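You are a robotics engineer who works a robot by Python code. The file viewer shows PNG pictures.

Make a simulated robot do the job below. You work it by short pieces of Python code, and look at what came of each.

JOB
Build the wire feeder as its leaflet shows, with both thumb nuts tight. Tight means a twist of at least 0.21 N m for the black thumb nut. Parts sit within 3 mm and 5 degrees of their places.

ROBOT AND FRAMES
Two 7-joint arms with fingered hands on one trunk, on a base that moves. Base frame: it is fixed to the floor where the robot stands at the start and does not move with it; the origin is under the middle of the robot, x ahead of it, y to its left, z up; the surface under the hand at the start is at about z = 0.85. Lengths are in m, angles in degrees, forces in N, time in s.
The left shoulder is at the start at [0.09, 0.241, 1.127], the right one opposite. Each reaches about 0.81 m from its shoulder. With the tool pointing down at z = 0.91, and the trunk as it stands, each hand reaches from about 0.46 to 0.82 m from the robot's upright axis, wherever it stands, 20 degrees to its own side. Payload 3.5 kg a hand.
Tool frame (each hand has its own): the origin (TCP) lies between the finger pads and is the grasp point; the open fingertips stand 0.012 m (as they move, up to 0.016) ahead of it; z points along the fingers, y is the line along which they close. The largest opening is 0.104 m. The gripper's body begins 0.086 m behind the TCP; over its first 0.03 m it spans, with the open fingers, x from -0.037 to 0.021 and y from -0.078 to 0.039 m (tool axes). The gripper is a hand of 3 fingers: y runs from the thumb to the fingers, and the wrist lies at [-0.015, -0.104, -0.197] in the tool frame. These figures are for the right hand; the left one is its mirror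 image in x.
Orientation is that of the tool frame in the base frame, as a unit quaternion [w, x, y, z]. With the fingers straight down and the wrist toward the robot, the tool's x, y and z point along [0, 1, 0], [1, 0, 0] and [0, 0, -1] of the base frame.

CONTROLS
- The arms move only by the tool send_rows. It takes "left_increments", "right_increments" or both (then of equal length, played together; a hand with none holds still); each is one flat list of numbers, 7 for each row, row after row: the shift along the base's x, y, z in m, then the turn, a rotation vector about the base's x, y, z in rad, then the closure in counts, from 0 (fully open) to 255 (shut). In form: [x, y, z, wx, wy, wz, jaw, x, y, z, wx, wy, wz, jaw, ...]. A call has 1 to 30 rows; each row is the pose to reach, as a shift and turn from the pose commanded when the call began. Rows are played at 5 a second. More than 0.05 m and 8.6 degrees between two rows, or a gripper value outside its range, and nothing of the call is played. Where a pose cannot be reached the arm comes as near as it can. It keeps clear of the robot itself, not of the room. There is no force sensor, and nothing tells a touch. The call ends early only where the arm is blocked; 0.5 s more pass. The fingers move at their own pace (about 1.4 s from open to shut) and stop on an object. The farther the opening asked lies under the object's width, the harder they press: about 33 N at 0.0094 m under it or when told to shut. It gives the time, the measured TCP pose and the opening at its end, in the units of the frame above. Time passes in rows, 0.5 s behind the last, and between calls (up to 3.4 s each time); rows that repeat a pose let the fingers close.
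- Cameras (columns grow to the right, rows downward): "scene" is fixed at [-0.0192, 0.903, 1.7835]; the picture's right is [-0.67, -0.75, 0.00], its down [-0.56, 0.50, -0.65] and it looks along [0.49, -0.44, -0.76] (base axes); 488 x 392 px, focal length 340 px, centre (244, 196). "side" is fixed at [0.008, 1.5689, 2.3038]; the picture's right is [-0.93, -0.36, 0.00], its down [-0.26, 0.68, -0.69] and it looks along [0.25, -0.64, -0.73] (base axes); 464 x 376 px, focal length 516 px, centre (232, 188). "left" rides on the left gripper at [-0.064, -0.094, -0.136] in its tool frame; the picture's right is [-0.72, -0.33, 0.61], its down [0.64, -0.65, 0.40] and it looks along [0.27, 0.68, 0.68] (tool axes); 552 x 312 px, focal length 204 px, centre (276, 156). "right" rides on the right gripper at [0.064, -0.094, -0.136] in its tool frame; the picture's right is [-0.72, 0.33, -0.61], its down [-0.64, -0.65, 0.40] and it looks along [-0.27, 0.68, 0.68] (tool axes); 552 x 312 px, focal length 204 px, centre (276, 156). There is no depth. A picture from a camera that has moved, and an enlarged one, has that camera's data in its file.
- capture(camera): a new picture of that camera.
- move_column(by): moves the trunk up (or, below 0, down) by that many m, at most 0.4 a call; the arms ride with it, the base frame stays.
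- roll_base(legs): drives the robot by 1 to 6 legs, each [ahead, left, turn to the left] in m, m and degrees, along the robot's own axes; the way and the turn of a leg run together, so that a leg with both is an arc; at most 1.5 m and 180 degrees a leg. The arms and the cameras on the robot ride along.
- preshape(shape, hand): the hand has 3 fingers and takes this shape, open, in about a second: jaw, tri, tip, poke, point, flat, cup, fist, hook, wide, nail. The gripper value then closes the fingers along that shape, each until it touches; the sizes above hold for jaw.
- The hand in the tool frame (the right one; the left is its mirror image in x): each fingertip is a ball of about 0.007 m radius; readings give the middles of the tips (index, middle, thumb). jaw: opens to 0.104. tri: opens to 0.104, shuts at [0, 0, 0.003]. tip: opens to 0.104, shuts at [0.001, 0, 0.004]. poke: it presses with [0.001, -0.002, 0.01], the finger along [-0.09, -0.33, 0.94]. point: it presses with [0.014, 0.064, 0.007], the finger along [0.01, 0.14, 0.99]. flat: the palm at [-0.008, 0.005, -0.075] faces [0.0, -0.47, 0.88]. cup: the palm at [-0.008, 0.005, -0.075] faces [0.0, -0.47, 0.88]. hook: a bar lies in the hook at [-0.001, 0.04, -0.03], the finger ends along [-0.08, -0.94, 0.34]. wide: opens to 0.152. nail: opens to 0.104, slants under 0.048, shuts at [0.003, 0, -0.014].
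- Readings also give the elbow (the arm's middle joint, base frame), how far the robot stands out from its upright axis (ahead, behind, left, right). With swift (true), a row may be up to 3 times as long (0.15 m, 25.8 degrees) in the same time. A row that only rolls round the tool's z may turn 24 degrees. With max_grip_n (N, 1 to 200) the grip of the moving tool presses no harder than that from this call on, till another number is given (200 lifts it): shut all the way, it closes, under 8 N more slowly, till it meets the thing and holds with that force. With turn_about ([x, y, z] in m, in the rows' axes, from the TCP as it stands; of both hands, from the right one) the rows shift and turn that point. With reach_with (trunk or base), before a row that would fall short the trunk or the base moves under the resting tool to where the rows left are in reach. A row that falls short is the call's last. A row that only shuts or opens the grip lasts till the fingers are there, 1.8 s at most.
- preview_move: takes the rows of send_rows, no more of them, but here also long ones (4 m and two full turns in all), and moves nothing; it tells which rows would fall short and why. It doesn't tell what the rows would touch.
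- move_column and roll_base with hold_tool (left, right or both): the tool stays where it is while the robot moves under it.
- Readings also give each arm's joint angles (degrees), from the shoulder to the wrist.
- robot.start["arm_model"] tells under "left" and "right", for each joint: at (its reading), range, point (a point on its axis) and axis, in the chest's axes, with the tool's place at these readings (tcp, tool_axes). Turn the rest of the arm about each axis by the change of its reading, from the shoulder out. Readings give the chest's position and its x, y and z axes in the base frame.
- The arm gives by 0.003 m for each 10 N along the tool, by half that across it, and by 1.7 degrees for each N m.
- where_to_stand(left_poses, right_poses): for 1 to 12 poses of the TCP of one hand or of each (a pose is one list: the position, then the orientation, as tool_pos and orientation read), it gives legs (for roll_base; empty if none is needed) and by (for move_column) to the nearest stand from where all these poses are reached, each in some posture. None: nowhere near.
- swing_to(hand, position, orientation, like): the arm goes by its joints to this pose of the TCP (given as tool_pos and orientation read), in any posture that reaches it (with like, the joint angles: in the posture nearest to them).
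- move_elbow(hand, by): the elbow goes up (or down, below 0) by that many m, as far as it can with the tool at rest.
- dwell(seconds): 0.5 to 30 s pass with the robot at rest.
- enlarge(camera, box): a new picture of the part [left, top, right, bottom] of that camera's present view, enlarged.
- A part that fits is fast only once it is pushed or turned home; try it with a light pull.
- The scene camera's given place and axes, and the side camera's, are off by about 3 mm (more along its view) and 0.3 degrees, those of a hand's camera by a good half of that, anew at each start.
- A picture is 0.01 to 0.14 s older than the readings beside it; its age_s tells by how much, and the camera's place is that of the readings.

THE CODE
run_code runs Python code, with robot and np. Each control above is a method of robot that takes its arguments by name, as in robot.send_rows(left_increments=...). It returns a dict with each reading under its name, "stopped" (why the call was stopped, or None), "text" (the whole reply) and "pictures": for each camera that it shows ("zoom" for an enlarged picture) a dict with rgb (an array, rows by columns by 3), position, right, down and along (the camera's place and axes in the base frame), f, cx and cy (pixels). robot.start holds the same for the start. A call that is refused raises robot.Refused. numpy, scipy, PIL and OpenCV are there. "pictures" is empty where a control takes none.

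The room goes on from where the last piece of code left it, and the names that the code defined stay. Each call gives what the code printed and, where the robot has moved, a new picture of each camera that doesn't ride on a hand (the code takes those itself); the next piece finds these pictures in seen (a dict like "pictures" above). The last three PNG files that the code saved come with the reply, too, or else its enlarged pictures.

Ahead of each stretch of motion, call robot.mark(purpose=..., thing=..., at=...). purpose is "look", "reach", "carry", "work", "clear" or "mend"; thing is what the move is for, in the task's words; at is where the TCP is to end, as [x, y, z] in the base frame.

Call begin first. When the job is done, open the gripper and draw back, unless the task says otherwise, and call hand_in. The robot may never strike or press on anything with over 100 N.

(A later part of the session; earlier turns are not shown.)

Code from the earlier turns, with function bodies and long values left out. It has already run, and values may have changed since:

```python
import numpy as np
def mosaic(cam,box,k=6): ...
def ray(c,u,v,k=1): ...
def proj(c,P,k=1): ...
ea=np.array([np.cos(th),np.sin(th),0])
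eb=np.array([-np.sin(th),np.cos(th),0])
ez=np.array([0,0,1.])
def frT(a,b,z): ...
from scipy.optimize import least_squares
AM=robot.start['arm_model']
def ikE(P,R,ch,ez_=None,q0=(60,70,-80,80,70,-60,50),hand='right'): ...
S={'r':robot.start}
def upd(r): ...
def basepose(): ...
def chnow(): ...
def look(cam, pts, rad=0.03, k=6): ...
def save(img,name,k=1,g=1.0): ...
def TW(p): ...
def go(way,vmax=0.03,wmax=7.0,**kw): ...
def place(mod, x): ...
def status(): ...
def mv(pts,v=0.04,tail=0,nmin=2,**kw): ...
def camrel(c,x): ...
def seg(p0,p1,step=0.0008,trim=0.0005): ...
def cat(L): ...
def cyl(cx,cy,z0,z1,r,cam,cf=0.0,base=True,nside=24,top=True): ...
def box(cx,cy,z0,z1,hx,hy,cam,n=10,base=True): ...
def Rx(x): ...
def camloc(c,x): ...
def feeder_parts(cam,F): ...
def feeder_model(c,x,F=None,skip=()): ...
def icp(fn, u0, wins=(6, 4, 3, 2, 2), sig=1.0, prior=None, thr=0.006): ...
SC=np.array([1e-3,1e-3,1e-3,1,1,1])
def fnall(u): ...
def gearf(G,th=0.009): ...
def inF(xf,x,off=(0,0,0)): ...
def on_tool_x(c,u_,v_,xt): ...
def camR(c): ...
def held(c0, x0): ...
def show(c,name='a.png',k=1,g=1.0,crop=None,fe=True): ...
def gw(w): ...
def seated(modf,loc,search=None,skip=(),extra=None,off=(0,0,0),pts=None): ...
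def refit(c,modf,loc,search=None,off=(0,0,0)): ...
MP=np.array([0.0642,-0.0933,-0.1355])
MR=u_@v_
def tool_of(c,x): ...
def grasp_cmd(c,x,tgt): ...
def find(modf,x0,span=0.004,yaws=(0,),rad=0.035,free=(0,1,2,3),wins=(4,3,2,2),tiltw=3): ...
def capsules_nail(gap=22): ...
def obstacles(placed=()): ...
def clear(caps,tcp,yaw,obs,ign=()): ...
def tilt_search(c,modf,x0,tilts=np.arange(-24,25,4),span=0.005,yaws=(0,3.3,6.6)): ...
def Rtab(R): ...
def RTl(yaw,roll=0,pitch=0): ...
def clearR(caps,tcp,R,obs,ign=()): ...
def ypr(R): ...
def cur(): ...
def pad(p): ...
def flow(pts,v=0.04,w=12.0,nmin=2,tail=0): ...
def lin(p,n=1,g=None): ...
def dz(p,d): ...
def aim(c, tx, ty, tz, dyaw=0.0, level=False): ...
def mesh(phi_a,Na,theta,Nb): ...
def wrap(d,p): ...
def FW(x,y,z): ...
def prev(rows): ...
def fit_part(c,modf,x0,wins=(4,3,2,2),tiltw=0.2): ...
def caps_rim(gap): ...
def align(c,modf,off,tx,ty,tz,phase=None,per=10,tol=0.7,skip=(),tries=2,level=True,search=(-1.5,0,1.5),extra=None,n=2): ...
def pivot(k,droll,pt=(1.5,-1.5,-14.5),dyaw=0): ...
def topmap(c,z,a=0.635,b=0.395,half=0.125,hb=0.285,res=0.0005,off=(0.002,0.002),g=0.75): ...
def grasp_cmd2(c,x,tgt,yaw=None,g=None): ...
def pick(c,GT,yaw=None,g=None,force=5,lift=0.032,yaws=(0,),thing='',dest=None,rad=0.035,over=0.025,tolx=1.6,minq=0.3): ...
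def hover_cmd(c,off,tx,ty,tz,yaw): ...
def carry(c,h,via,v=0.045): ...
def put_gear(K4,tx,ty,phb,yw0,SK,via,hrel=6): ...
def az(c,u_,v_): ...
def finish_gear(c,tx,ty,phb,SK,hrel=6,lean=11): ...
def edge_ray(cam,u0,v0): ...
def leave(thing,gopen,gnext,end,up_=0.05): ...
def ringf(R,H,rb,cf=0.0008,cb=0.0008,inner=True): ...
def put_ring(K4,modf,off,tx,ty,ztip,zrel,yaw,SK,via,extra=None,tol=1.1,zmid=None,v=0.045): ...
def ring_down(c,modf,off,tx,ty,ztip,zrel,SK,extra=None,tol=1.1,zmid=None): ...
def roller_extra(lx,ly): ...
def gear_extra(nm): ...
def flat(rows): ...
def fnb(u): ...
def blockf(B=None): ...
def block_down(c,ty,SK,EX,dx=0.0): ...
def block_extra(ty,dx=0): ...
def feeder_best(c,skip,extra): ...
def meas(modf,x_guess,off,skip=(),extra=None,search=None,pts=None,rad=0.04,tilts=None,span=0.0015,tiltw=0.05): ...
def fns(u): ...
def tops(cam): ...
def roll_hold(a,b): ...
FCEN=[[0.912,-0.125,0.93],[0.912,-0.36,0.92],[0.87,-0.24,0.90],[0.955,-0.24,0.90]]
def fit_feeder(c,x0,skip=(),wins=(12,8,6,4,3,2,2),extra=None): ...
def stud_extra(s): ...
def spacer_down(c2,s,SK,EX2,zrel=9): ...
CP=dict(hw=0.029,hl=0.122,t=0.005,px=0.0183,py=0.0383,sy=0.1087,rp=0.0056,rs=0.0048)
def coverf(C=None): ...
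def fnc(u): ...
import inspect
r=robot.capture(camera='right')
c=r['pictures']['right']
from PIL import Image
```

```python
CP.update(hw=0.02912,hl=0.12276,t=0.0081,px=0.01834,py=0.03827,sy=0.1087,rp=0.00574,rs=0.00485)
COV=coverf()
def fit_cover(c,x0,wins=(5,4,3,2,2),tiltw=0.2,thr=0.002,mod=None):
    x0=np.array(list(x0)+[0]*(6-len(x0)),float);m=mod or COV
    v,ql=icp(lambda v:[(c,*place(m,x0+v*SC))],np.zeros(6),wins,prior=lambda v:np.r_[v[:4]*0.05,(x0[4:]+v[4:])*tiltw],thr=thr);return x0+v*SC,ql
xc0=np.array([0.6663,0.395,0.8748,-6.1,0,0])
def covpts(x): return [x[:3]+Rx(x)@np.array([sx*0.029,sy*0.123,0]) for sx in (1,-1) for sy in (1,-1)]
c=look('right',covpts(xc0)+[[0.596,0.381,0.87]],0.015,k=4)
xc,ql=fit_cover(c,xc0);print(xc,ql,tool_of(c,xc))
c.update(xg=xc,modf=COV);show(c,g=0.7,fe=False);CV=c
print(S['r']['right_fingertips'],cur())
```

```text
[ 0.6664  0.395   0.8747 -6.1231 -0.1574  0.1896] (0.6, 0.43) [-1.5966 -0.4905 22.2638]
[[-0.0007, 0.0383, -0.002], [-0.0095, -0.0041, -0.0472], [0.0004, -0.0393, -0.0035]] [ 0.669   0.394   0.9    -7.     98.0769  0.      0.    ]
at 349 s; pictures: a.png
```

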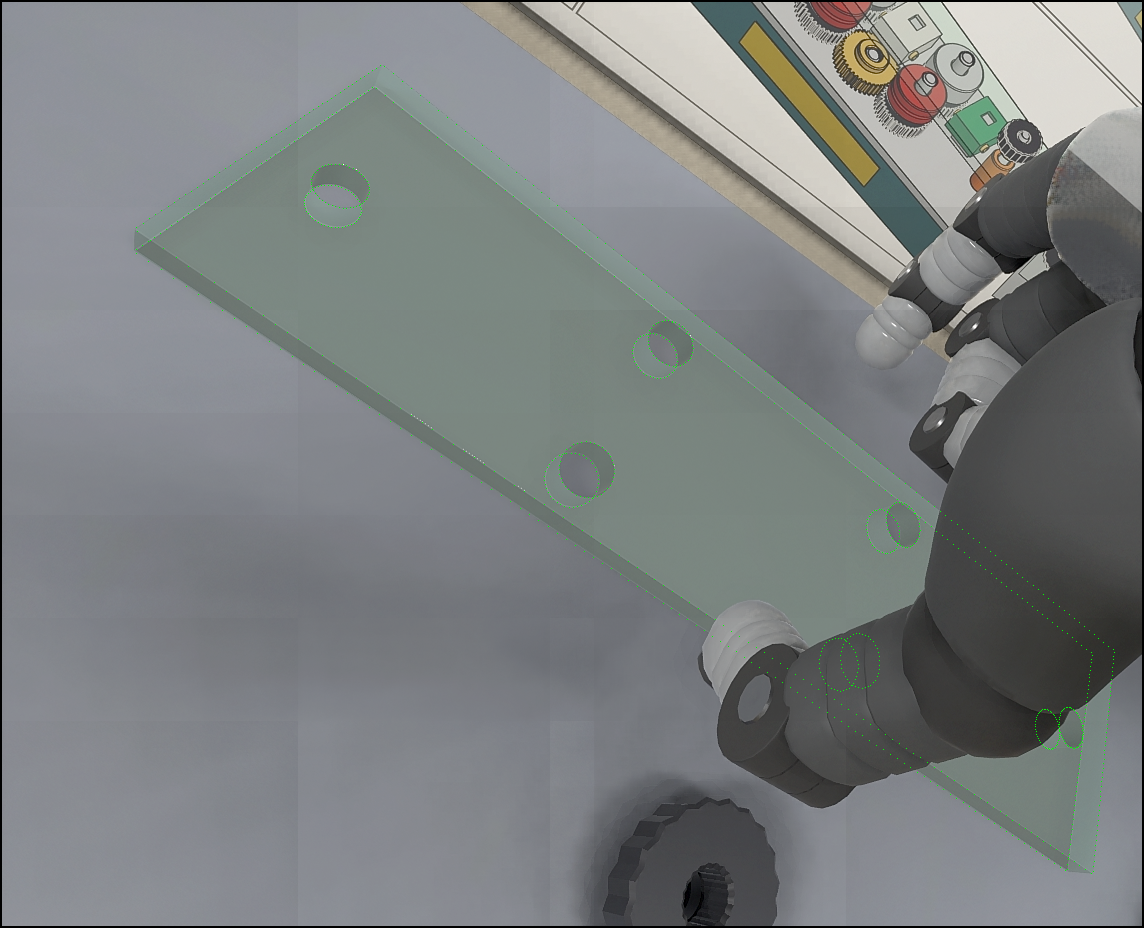

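```python
GTc=np.array([1.0,-1.0,-4.6])
t=grasp_cmd2(c,xc,GTc,yaw=-6.3,g=gw(0.0585));print(t)
robot.mark(purpose='reach',thing='clear cover',at=frT(*t[:3]).tolist())
mv([dz(t,0.012),t],v=0.012)
c2=look('right',covpts(xc0),0.015,k=4)
xc2,ql=fit_cover(c2,xc);print(xc2,ql,tool_of(c2,xc2),S['r']['right_fingertips'])
c2.update(xg=xc2,modf=COV);show(c2,g=0.7,fe=False)
```

```text
[  0.6692   0.3914   0.8731  -6.3    111.5625   0.       0.    ]
t 350.6 tcp [0.6686 0.3933 0.8713] err [-0.6  1.9 -1.8] rot [-0.06  0.1  -0.41] w 0.0589 elb [0.68 0.15 1.16] q [108, 26, -110, 109, 62, -96, 132]
[ 0.6666  0.3949  0.8746 -6.1901 -0.227   0.0833] (0.61, 0.42) [ 0.5855 -0.29   -4.9236] [[0.0005, 0.0374, -0.0067], [-0.0095, -0.004, -0.047], [0.0, -0.0372, -0.0072]]
at 351 s; pictures: scene, side, a.png
```

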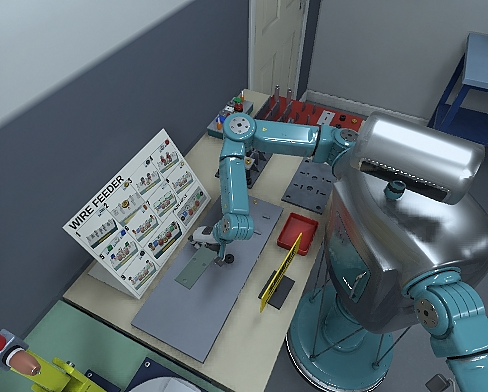

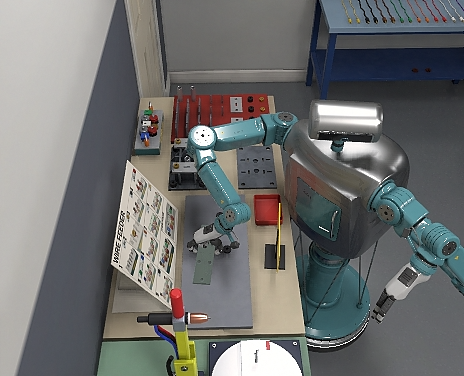

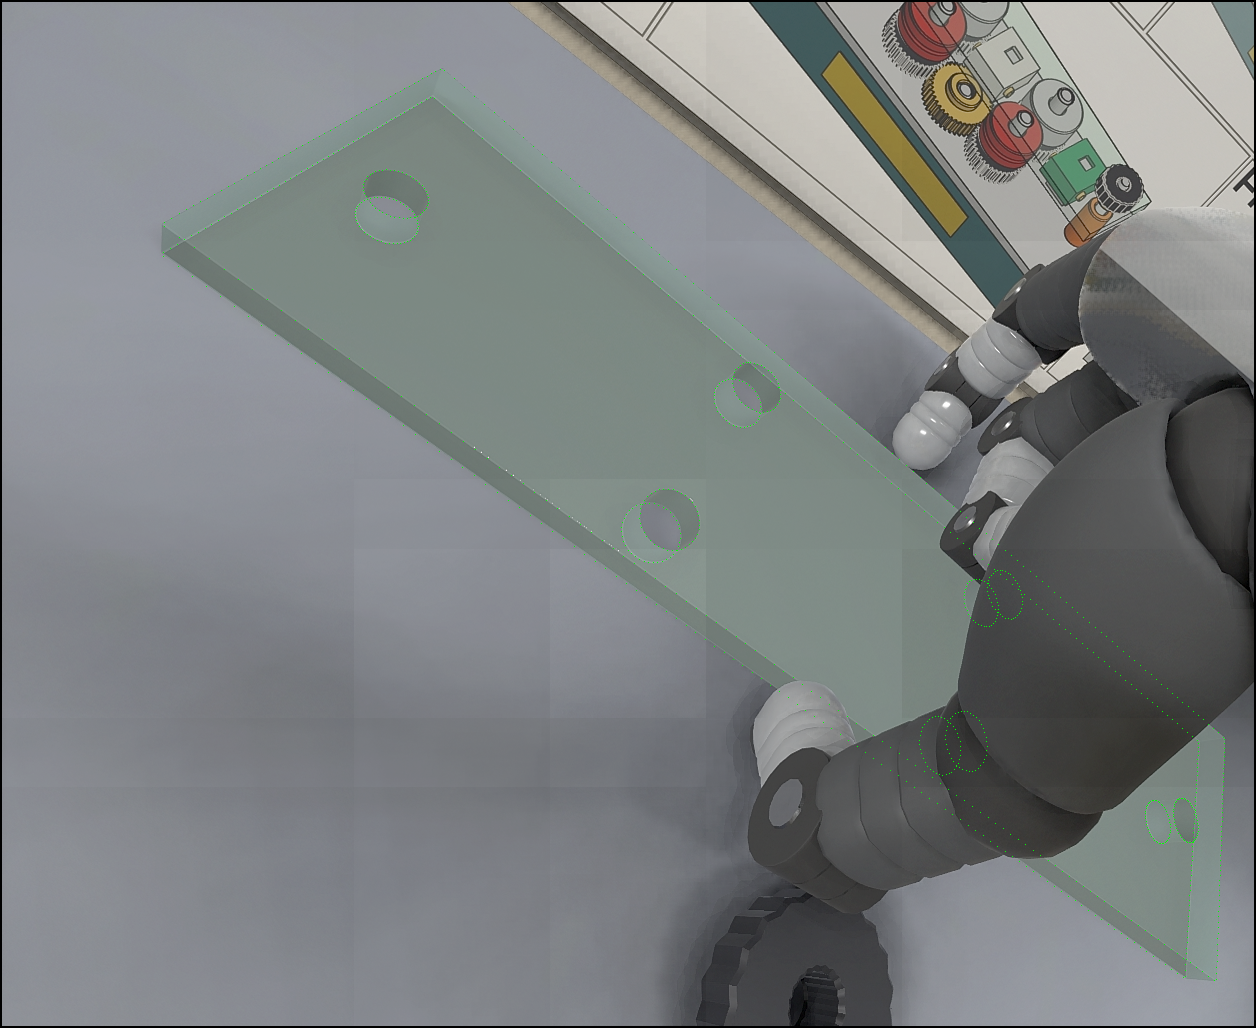

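```python
k=cur()
r=go([lin(dz(k,-0.004),1,gw(0.0545)),lin(dz(k,-0.0062),1,255),lin(dz(k,-0.0062),2,255)],max_grip_n=7.5)
print(r['right_fingertips'])
c3=look('right',covpts(xc0),0.015,k=4)
xc3,ql=fit_cover(c3,xc2,tiltw=0.02);print(xc3,ql,tool_of(c3,xc3))
c3.update(xg=xc3,modf=COV);show(c3,g=0.7,fe=False)
```

```text
t 351.9 tcp [0.6683 0.3944 0.8678] err [-0.9  3.   0.9] rot [ 0.16 -0.04 -0.41] w 0.0564 elb [0.68 0.15 1.15] q [108, 26, -111, 109, 62, -95, 132]
[[0.0002, 0.034, -0.0072], [-0.0089, -0.0044, -0.0531], [0.0001, -0.0337, -0.0082]]
[ 0.6669  0.3944  0.876  -6.2387 -0.1065  0.0731] (0.66, 0.37) [ 0.2976 -1.0025 -8.6614]
at 352 s; pictures: scene, side, a.png
```

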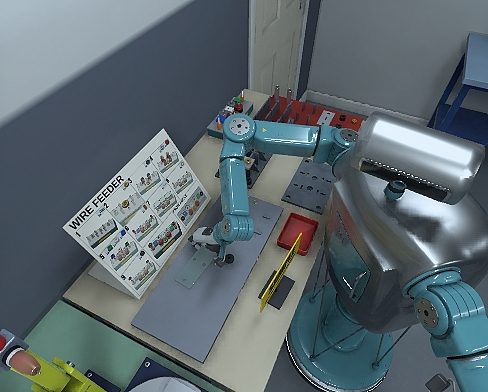

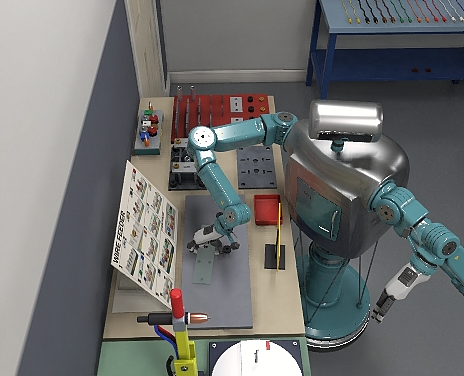

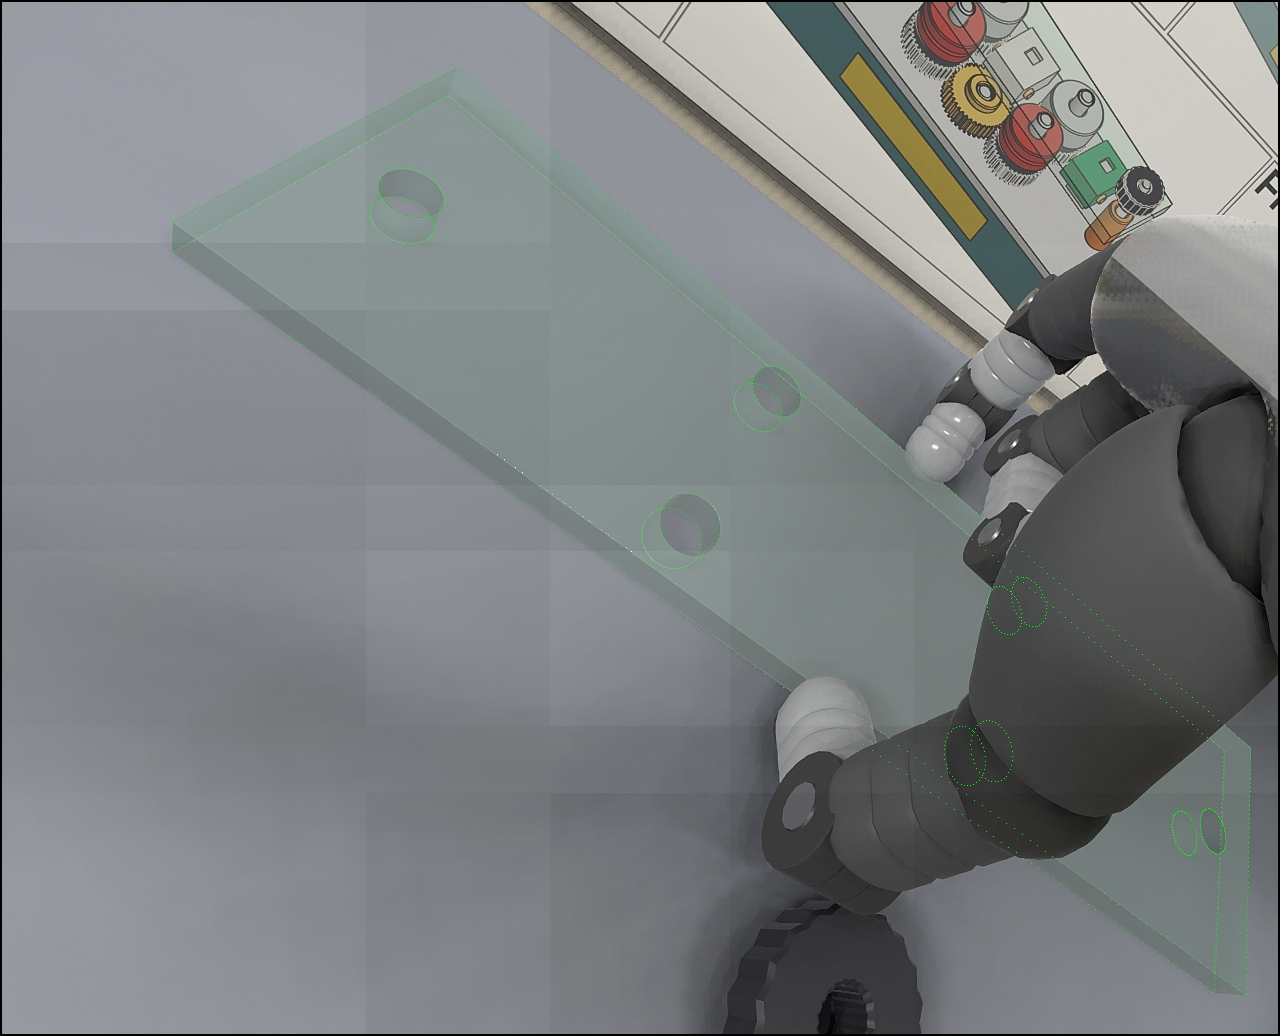

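```python
robot.mark(purpose='carry',thing='clear cover',at=[float(v) for v in TW(FW(0,0,40))])
r=go([lin(dz(cur(),0.036),5)])
print(r['right_fingertips'])
def cover_look(c0,x0,tiltw=0.0,k=4,extra_pts=[]):
    g=held(c0,x0);b=robot.capture(camera='right')['pictures']['right'];xg=g(b)
    c=look('right',covpts(xg)+extra_pts,0.015,k=k);xg=g(c)
    x,ql=fit_cover(c,xg,wins=(8,6,4,3,2,2),tiltw=tiltw);print('cover',np.round(x,4),ql,'tool',np.round(tool_of(c,x),1),'moved in hand',np.round((x-xg)/SC,2))
    c.update(xg=x,modf=COV,qg=ql);return c
c4=cover_look(c3,xc3);show(c4,g=0.7,fe=False)
```

```text
t 353.3 tcp [0.6689 0.3933 0.9003] err [-0.3  1.9 -2.6] rot [ 0.16 -0.04 -0.25] w 0.056 elb [0.68 0.14 1.17] q [111, 27, -108, 110, 65, -98, 130]
[[-0.0003, 0.0326, -0.008], [-0.0094, -0.0017, -0.0582], [0.0003, -0.0328, -0.0087]]
cover [ 0.6659  0.394   0.9076 -6.0102 -0.7618 -5.9371] (0.2, 0.52) tool [-0.4 -0.6 -6.8] moved in hand [ 0.31 -0.7  -1.86  0.16 -0.6  -6.15]
at 353 s; pictures: scene, side, a.png
```

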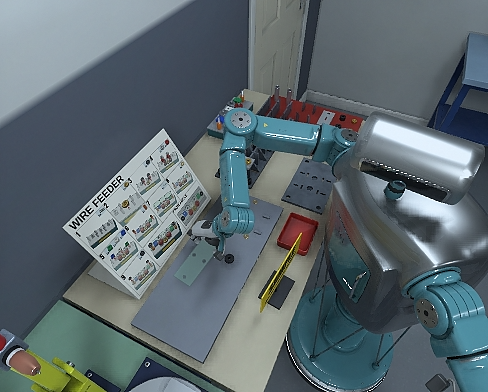

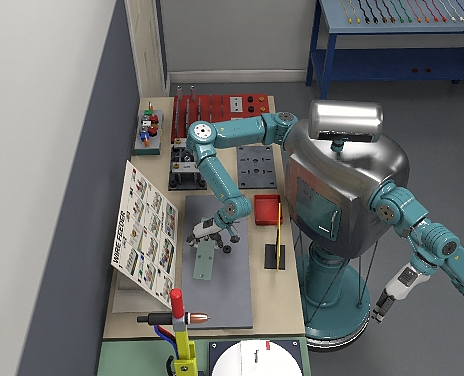

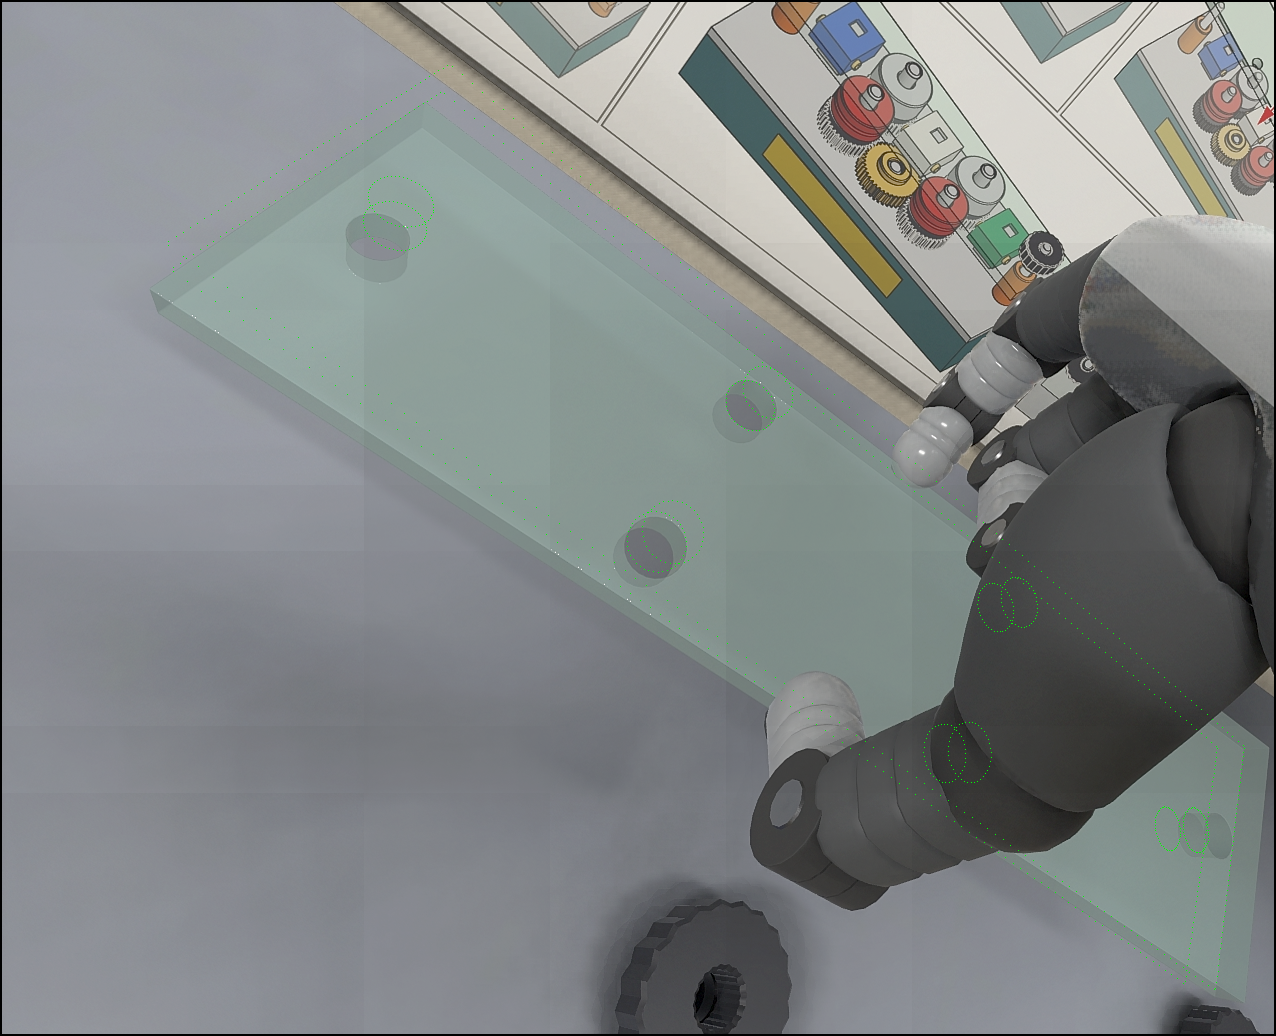

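```python
def pnp(c,L,uv,x0):
    L=np.array(L,float);uv=np.array(uv,float)
    f=lambda v:(proj(c,TW(place((L,L),x0+v*SC)[0]))-uv).ravel()
    s=least_squares(f,np.zeros(6));return x0+s.x*SC,np.abs(s.fun).max()
C=CP
L=[[0,C['sy'],0],[-C['px'],C['py'],0],[C['px'],C['py'],0],[-C['hw'],C['hl'],0],[C['hw'],C['hl'],0],[0,-C['sy'],0]]
uv=[[378,233],[656,547],[751,405],[150,291],[424,103],[1196,833]]
x,e=pnp(c4,L,uv,c4['xg']);print(x,e)
x,ql=fit_cover(c4,x,wins=(6,4,3,2,2),tiltw=0);print(x,ql,tool_of(c4,x));c4['xg']=x
print([np.round(p,4) for p in covpts(x)])
show(c4,g=0.7,fe=False)
```

```text
[ 0.6644  0.3945  0.9037 -5.3571 -3.3264 -6.1268] 3.825059170568551
[ 0.6651  0.3943  0.9034 -4.9147 -2.9357 -6.8489] (0.42, 0.52) [-0.169  -1.4001 -2.5524]
[array([0.7046, 0.5144, 0.9019]), array([0.6829, 0.2695, 0.9119]), array([0.6472, 0.5192, 0.8948]), array([0.6255, 0.2743, 0.9048])]
at 353 s; pictures: a.png
```

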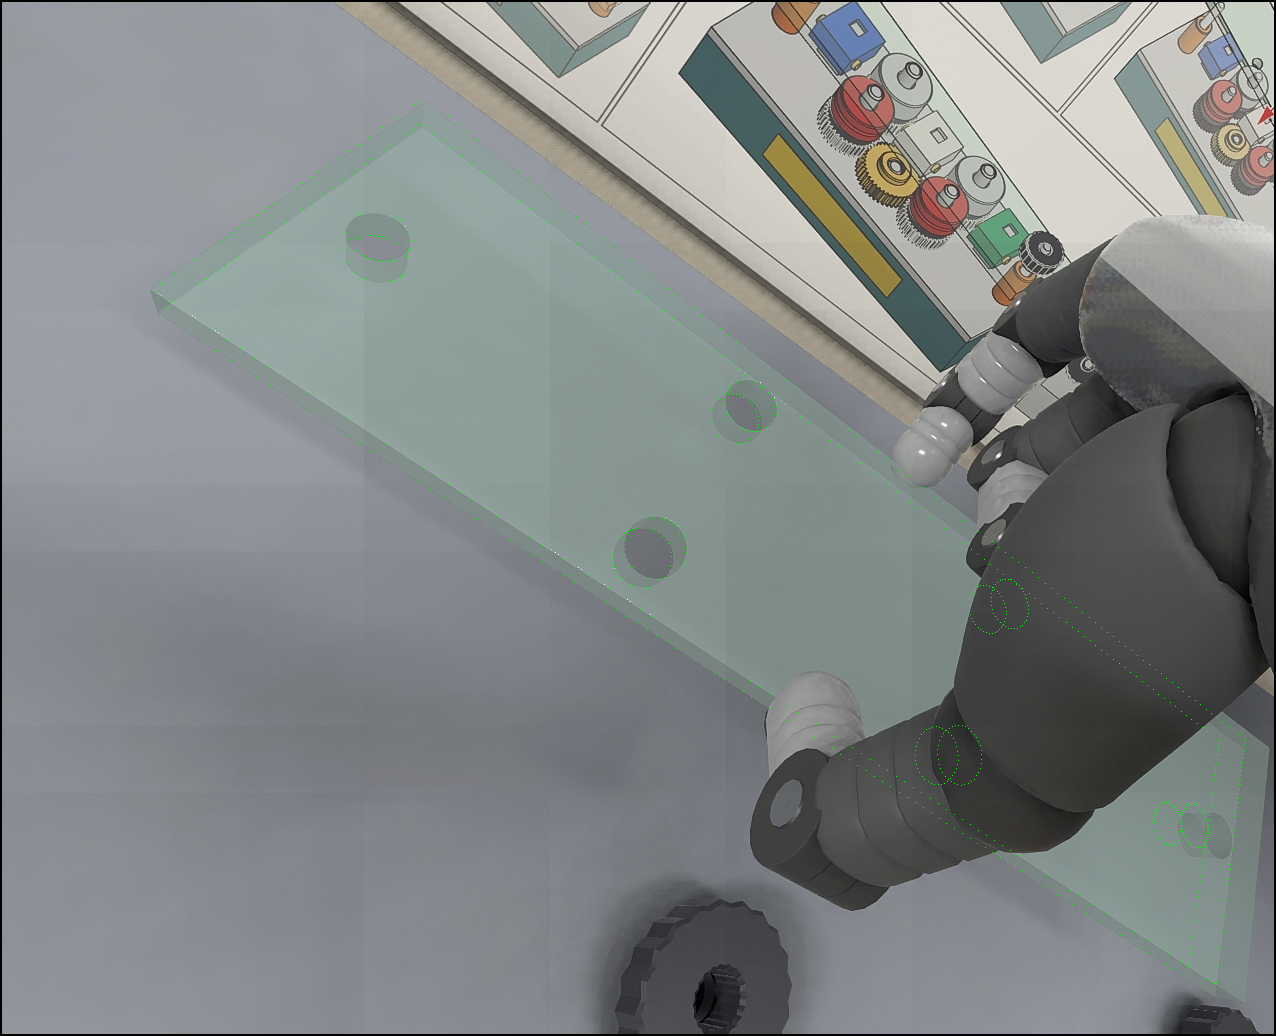

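```python
uv=[[378,233],[656,547],[751,405],[150,291],[424,103],[1217,835]]
x,e=pnp(c4,L,uv,c4['xg']);print(x,e)
x,ql=fit_cover(c4,x,wins=(6,4,3,2,2),tiltw=0);print(x,ql,tool_of(c4,x));c4['xg']=x
print([np.round(p,4) for p in covpts(x)])
show(c4,g=0.7,fe=False)
z=robot.enlarge(camera='right',box=[230,130,330,186])['pictures']['zoom'];save(z['rgb'],'b.png',2)
z=robot.enlarge(camera='right',box=[200,190,300,246])['pictures']['zoom'];save(z['rgb'],'c.png',2)
```

```text
[ 0.6637  0.3949  0.9064 -5.651  -4.9469 -6.1487] 3.936837336400771
[ 0.6636  0.395   0.9068 -5.6701 -4.9264 -6.1393] (0.65, 0.42) [ 0.3096 -2.9807 -5.9317]
[array([0.7049, 0.5143, 0.9009]), array([0.6796, 0.2703, 0.9193]), array([0.6475, 0.5197, 0.8942]), array([0.6222, 0.2757, 0.9126])]
at 353 s; pictures: a.png, b.png, c.png
```

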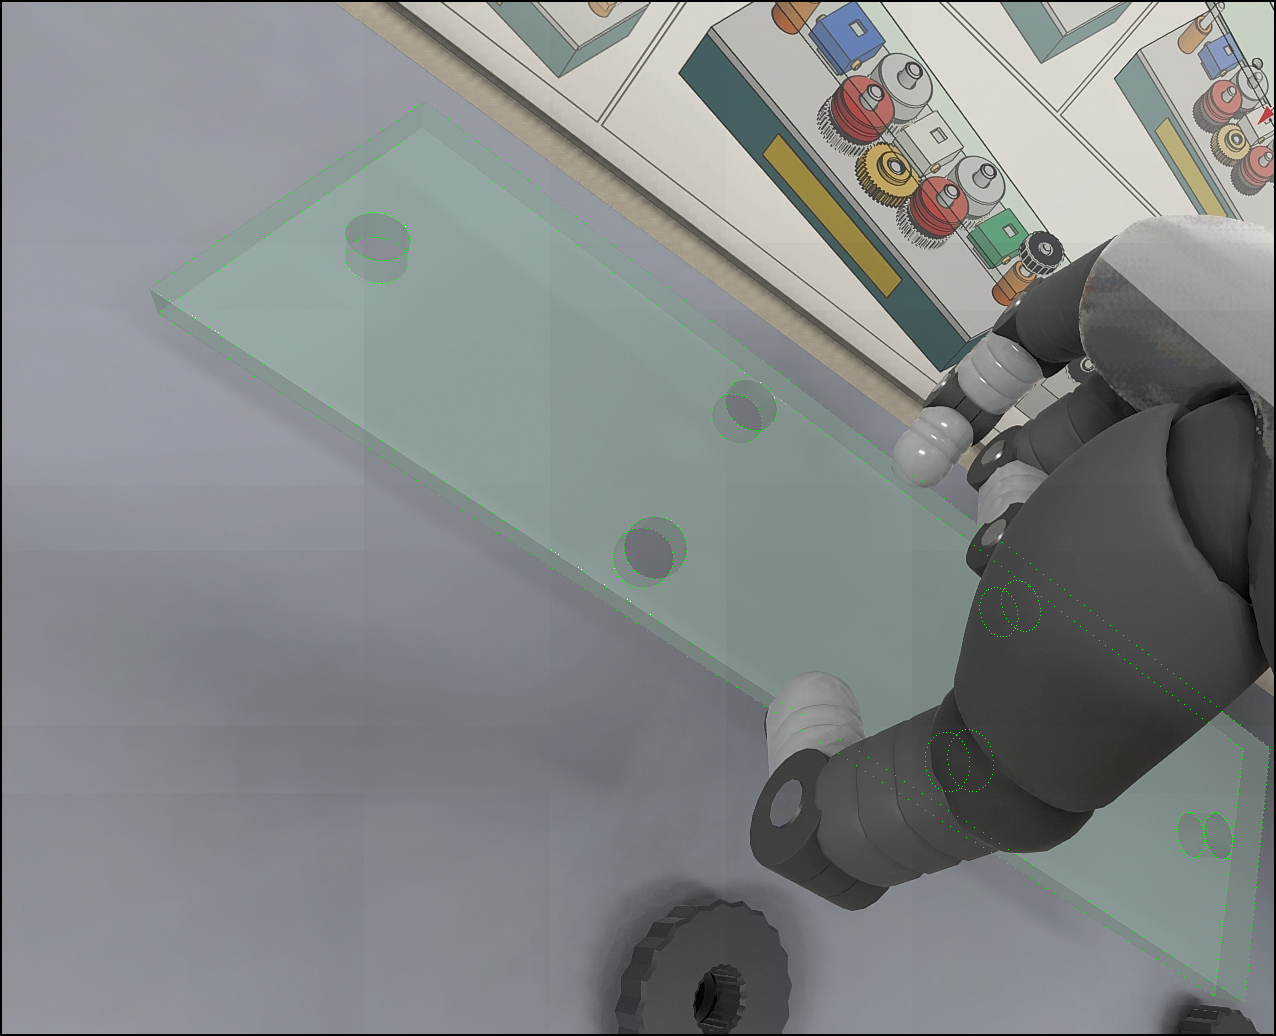

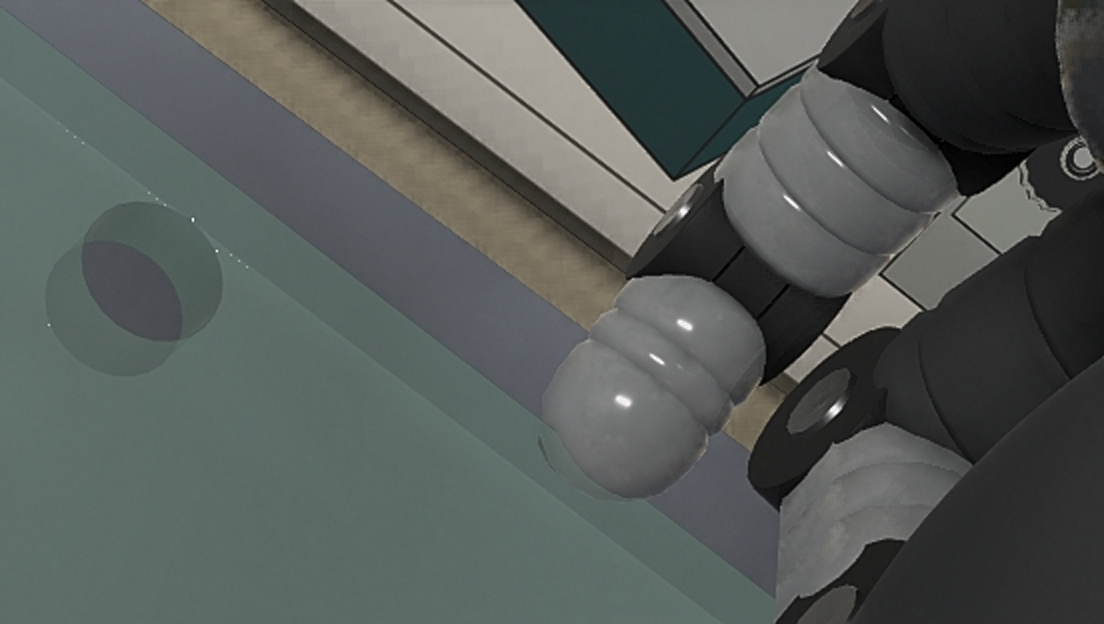

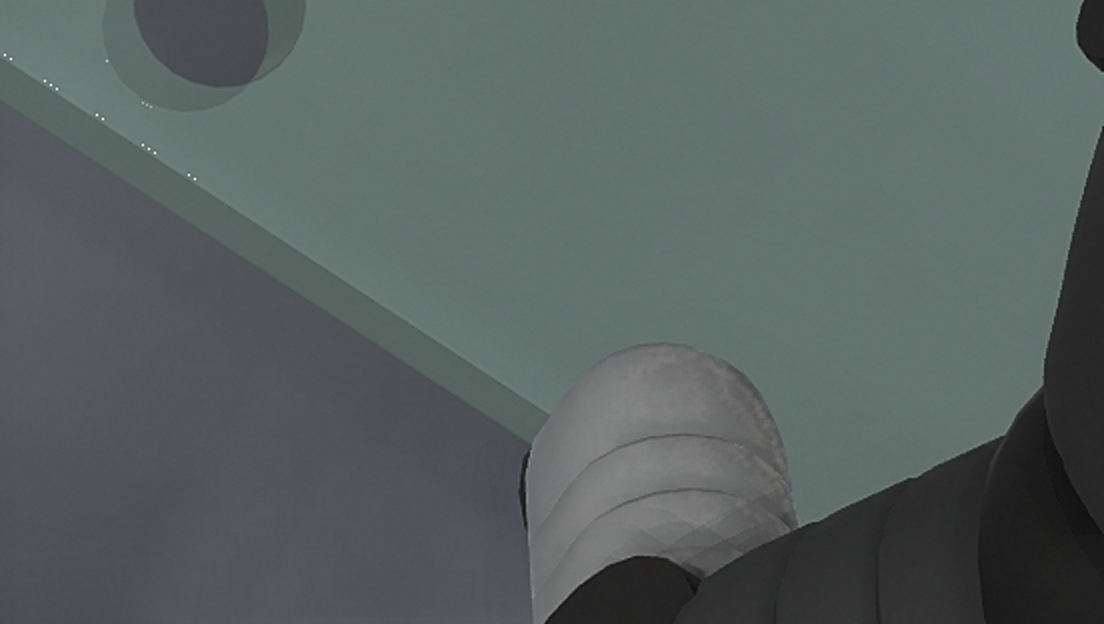

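```python
r=upd(robot.dwell(seconds=2.0));status();print(r['right_fingertips'])
c5=cover_look(c4,c4['xg']);show(c5,g=0.7,fe=False)
```

```text
t 355.3 tcp [0.6687 0.3933 0.9   ] err [-0.5  2.  -2.9] rot [ 0.1   0.06 -0.25] w 0.056 elb [0.68 0.14 1.17] q [111, 27, -108, 110, 65, -98, 130]
[[-0.0003, 0.0326, -0.008], [-0.0094, -0.0017, -0.0582], [0.0003, -0.0328, -0.0087]]
cover [ 0.6636  0.3951  0.9065 -5.6837 -5.3949 -6.1126] (0.65, 0.4) tool [ 0.3 -3.  -5.9] moved in hand [ 0.03  0.   -0.04 -0.27 -0.44  0.  ]
at 355 s; pictures: scene, side, a.png
```

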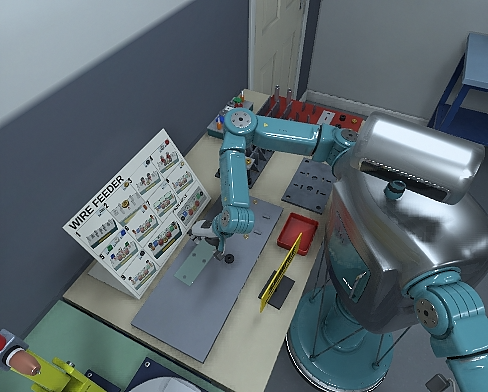

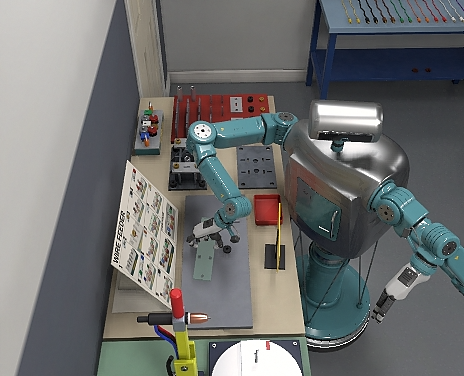

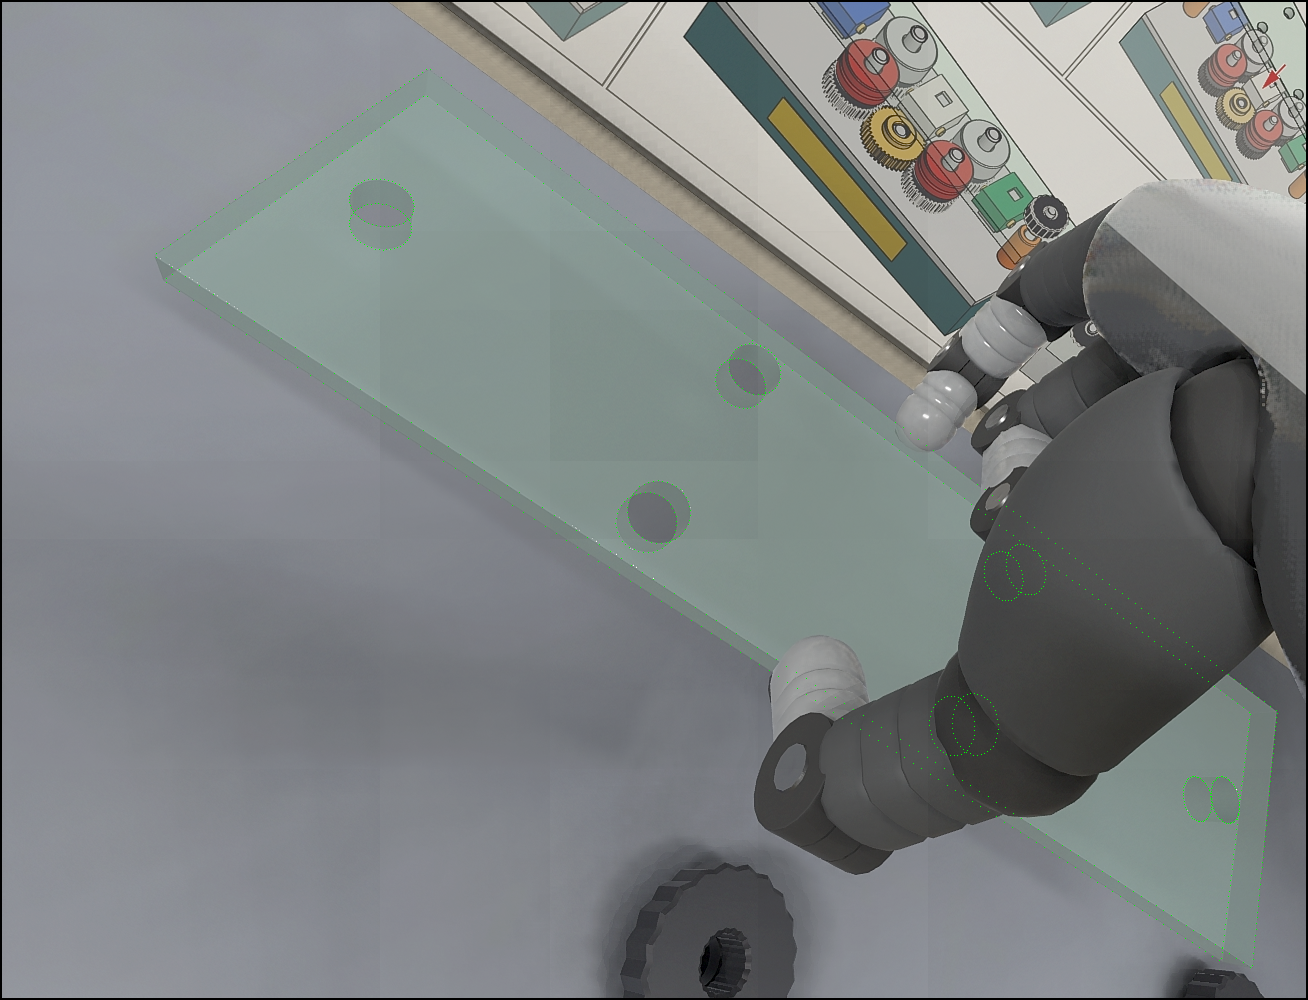

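```python
z=robot.enlarge(camera='right',box=[270,100,370,156])['pictures']['zoom']
z2=mosaic('right',[260,95,380,185],8);save(z2['rgb'],'b.png',1,0.7)
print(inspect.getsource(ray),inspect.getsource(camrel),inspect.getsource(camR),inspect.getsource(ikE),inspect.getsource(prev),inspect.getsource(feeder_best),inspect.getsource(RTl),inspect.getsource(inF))
print(MP,MR,FCEN,basepose())
```

```text
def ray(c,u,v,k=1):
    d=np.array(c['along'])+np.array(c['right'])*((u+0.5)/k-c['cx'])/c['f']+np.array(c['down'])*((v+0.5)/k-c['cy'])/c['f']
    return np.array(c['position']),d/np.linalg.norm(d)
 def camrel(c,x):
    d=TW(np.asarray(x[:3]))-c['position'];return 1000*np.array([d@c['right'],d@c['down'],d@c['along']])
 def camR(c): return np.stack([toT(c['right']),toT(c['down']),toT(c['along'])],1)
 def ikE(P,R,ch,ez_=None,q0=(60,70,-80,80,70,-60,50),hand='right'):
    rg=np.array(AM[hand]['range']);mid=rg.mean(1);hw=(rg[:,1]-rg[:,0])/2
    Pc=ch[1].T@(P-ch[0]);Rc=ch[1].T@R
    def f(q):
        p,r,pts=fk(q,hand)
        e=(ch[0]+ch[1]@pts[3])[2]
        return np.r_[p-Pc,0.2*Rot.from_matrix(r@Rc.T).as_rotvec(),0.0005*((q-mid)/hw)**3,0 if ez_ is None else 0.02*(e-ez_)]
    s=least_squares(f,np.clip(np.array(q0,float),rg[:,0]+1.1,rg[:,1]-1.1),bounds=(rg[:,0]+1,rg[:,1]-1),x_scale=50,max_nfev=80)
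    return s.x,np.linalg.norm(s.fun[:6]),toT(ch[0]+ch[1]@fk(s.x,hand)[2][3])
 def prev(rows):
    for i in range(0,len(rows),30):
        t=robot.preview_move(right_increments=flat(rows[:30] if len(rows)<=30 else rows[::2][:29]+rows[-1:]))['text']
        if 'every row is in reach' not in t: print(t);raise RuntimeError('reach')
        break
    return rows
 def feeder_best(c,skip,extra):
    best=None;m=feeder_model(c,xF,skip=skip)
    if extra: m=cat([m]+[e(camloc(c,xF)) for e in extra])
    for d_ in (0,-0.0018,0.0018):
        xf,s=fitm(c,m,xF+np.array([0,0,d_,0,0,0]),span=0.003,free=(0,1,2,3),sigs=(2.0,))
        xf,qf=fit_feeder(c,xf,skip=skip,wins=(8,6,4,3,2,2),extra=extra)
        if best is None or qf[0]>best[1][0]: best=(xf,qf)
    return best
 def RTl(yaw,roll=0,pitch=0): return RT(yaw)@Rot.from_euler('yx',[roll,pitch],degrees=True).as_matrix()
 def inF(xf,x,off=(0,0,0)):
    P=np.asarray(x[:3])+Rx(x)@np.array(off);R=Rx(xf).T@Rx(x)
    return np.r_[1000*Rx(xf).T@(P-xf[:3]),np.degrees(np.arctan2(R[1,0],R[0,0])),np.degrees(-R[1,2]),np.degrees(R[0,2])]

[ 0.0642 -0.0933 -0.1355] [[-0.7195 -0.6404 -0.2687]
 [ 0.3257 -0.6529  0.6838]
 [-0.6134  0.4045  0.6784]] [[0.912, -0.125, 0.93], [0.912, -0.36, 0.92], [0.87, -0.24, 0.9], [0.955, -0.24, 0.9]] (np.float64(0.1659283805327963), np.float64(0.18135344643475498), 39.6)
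at 355 s; pictures: b.png
```

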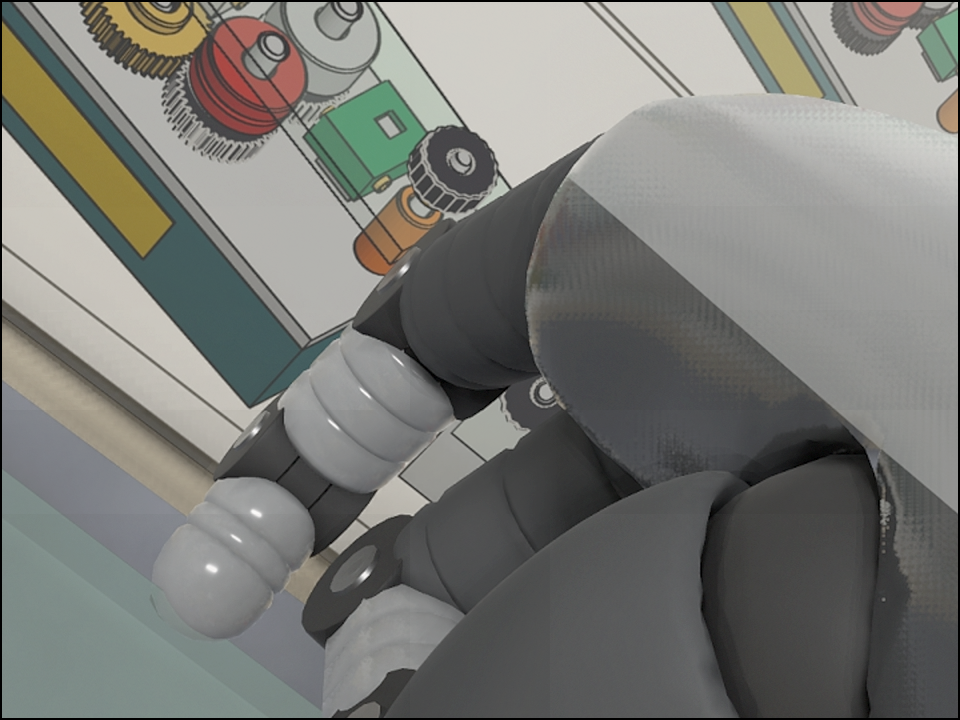

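```python
def tray_(c,u,v):
    d=np.array([(u+0.5-c['cx'])/c['f'],(v+0.5-c['cy'])/c['f'],1.0]);d=MR@d;return MP*1000,d/np.linalg.norm(d)
def onx(c,u,v,x):
    o,d=tray_(c,u,v);return o+d*(x-o[0])/d[0]
for nm,(u,v) in dict(ball=(213,578),dip=(252,430),pip=(395,277)).items():
    print(nm,[np.round(onx(z2,u,v,x),1) for x in (0,4,8,10,12,14,16)])
save(z2['rgb'][::3,::3],'b.png')
```

```text
ball [array([  0. ,  31.5, -10. ]), array([  4. ,  23.7, -17.8]), array([  8. ,  15.9, -25.6]), array([ 10. ,  12. , -29.5]), array([ 12. ,   8.1, -33.5]), array([ 14. ,   4.3, -37.4]), array([ 16. ,   0.4, -41.3])]
dip [array([ 0. , 62.7, -3.9]), array([  4. ,  53. , -12.1]), array([  8. ,  43.3, -20.3]), array([ 10. ,  38.4, -24.4]), array([ 12. ,  33.6, -28.5]), array([ 14. ,  28.7, -32.6]), array([ 16. ,  23.8, -36.7])]
pip [array([  0. ,  80.2, -24.6]), array([  4. ,  69.4, -31.5]), array([  8. ,  58.5, -38.4]), array([ 10. ,  53.1, -41.9]), array([ 12. ,  47.7, -45.3]), array([ 14. ,  42.3, -48.8]), array([ 16. ,  36.9, -52.2])]
at 355 s; pictures: b.png
```

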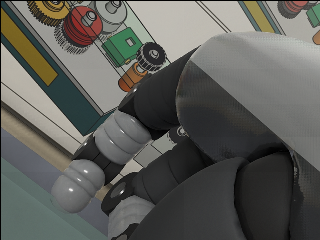

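```python
Wm=np.stack([ea,eb,ez],1)
def cmd_for(c,Pd,xd,g=255):
    # command that gives the held part (c['xg']) the place Pd and the angles xd=(yaw,tilt a,tilt b)
    Rct=MR@camR(c).T@Rx(c['xg']);pct=tool_of(c,c['xg'])/1000
    Rt=Rx(np.r_[0,0,0,xd])@Rct.T;y=ypr(Wm@Rt)
    return np.r_[np.asarray(Pd)-Rt@pct,y[0],g,y[1],y[2]]
h=cmd_for(c5,FW(0,0,92),(0.2,0,0));print(h)
k=cur()
via=[(k[0],k[1]-0.005,k[2]+0.05,k[3],255,0,0),(0.675,0.30,1.02,-5,255,0,0),(0.70,0.05,1.04,-3,255,0,h[6]*0.2),(0.82,-0.17,1.04,-1,255,h[5]*0.3,h[6]*0.6),(0.895,-0.238,1.02,h[3],255,h[5]*0.8,h[6]*0.95),h]
rows=flow(via,v=0.03,tail=1);print(len(rows))
print(robot.preview_move(right_increments=flat(rows[::2][:29]+rows[-1:]))['text'])
q=S['r']['right_joint angles']
for p in via+[dz(h,-0.054)]:
    p=pad(p);q,e,el=ikE(frT(*p[:3]),RTl(p[3],p[5],p[6]),chnow(),1.16,q);print(np.round(q),round(e,4),np.round(el,2))
print(AM['right']['range'])
save(z2['rgb'][::6,::6],'b.png')
```

```text
[  0.9132  -0.2425   0.9818  -0.4909 255.       4.7835   6.8201]
30
right hand would fall short: row 7 (row 7: joint 4 at its end (1 is at the shoulder); short by 0.041 m and 0.0 degrees; another posture of the arm reaches the last pose; with reach_with the robot looks for a place from which the rows are in reach)
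right fingertips at the last pose, as now bent (base frame): [[0.966, 0.137, 0.983], [0.945, 0.114, 1.037], [0.906, 0.113, 0.992]]
[ 108.   30.  -94.  112.   65. -109.  123.] 0.0 [0.68 0.13 1.16]
[ 116.   46.  -88.  127.   73. -114.  118.] 0.0 [0.69 0.04 1.19]
[ 91. 108. -52. 143.  80. -97.  75.] 0.0024 [ 0.52 -0.22  1.16]
[ 93. 120. -66.  96.  87. -75.  18.] 0.0 [ 0.47 -0.24  1.16]
[ 84. 104. -59.  57.  92. -74.  -5.] 0.0 [ 0.55 -0.2   1.16]
[ 72. 101. -59.  49. 102. -67. -10.] 0.0 [ 0.57 -0.19  1.16]
[ 66. 102. -70.  50. 115. -55. -13.] 0.0 [ 0.57 -0.19  1.16]
[[-66.0, 170.0], [-23.0, 147.0], [-147.0, 147.0], [2.0, 144.0], [-164.0, 164.0], [-115.0, 115.0], [-172.0, 172.0]]
at 355 s; pictures: scene, side, b.png
```

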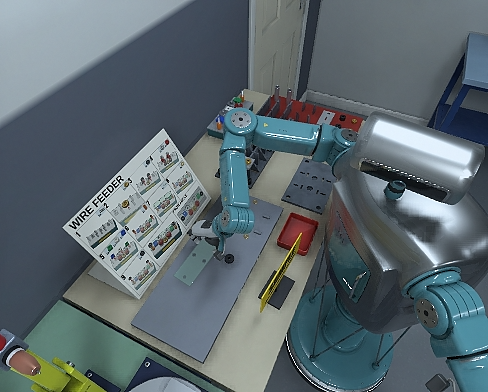

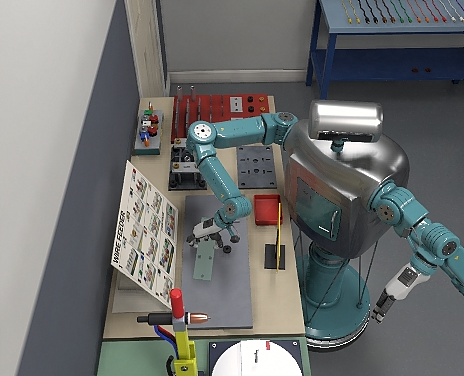

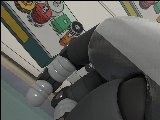

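```python
via=[(k[0]+0.004,k[1]-0.005,k[2]+0.05,k[3],255,0,0),(0.715,0.31,1.02,-3,255,0,0),(0.77,0.14,1.035,0,255,0,h[6]*0.1),(0.795,-0.02,1.035,0,255,0,h[6]*0.3),(0.845,-0.17,1.035,-1,255,h[5]*0.3,h[6]*0.6),(0.897,-0.236,1.015,h[3],255,h[5]*0.8,h[6]*0.95),h]
rows=flow(via,v=0.031,tail=1);print(len(rows))
print(robot.preview_move(right_increments=flat(rows[:30]))['text'])
q=S['r']['right_joint angles']
for p in via+[dz(h,-0.054)]:
    p=pad(p);q,e,el=ikE(frT(*p[:3]),RTl(p[3],p[5],p[6]),chnow(),1.16,q);print(np.round(q),round(e,4),np.round(el,2))
save(z2['rgb'][::6,::6],'b.png')
```

```text
29
every row is in reach
right fingertips at the last pose, as now bent (base frame): [[0.966, 0.137, 0.983], [0.945, 0.114, 1.037], [0.906, 0.113, 0.992]]
[ 108.   31.  -94.  111.   64. -108.  122.] 0.0 [0.68 0.13 1.16]
[ 108.   48.  -81.  120.   65. -114.  105.] 0.0 [0.69 0.04 1.16]
[ 127.   84.  -94.  129.   69. -100.   78.] 0.0 [ 0.62 -0.14  1.16]
[ 91. 112. -62. 121.  77. -81.  49.] 0.0 [ 0.51 -0.23  1.16]
[ 92. 116. -66.  90.  86. -74.  17.] 0.0 [ 0.49 -0.23  1.16]
[ 83. 104. -60.  57.  93. -73.  -5.] 0.0 [ 0.55 -0.2   1.16]
[ 72. 101. -59.  49. 102. -67. -10.] 0.0 [ 0.57 -0.19  1.16]
[ 66. 102. -70.  50. 115. -55. -13.] 0.0 [ 0.57 -0.19  1.16]
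at 355 s; pictures: scene, side, b.png
```

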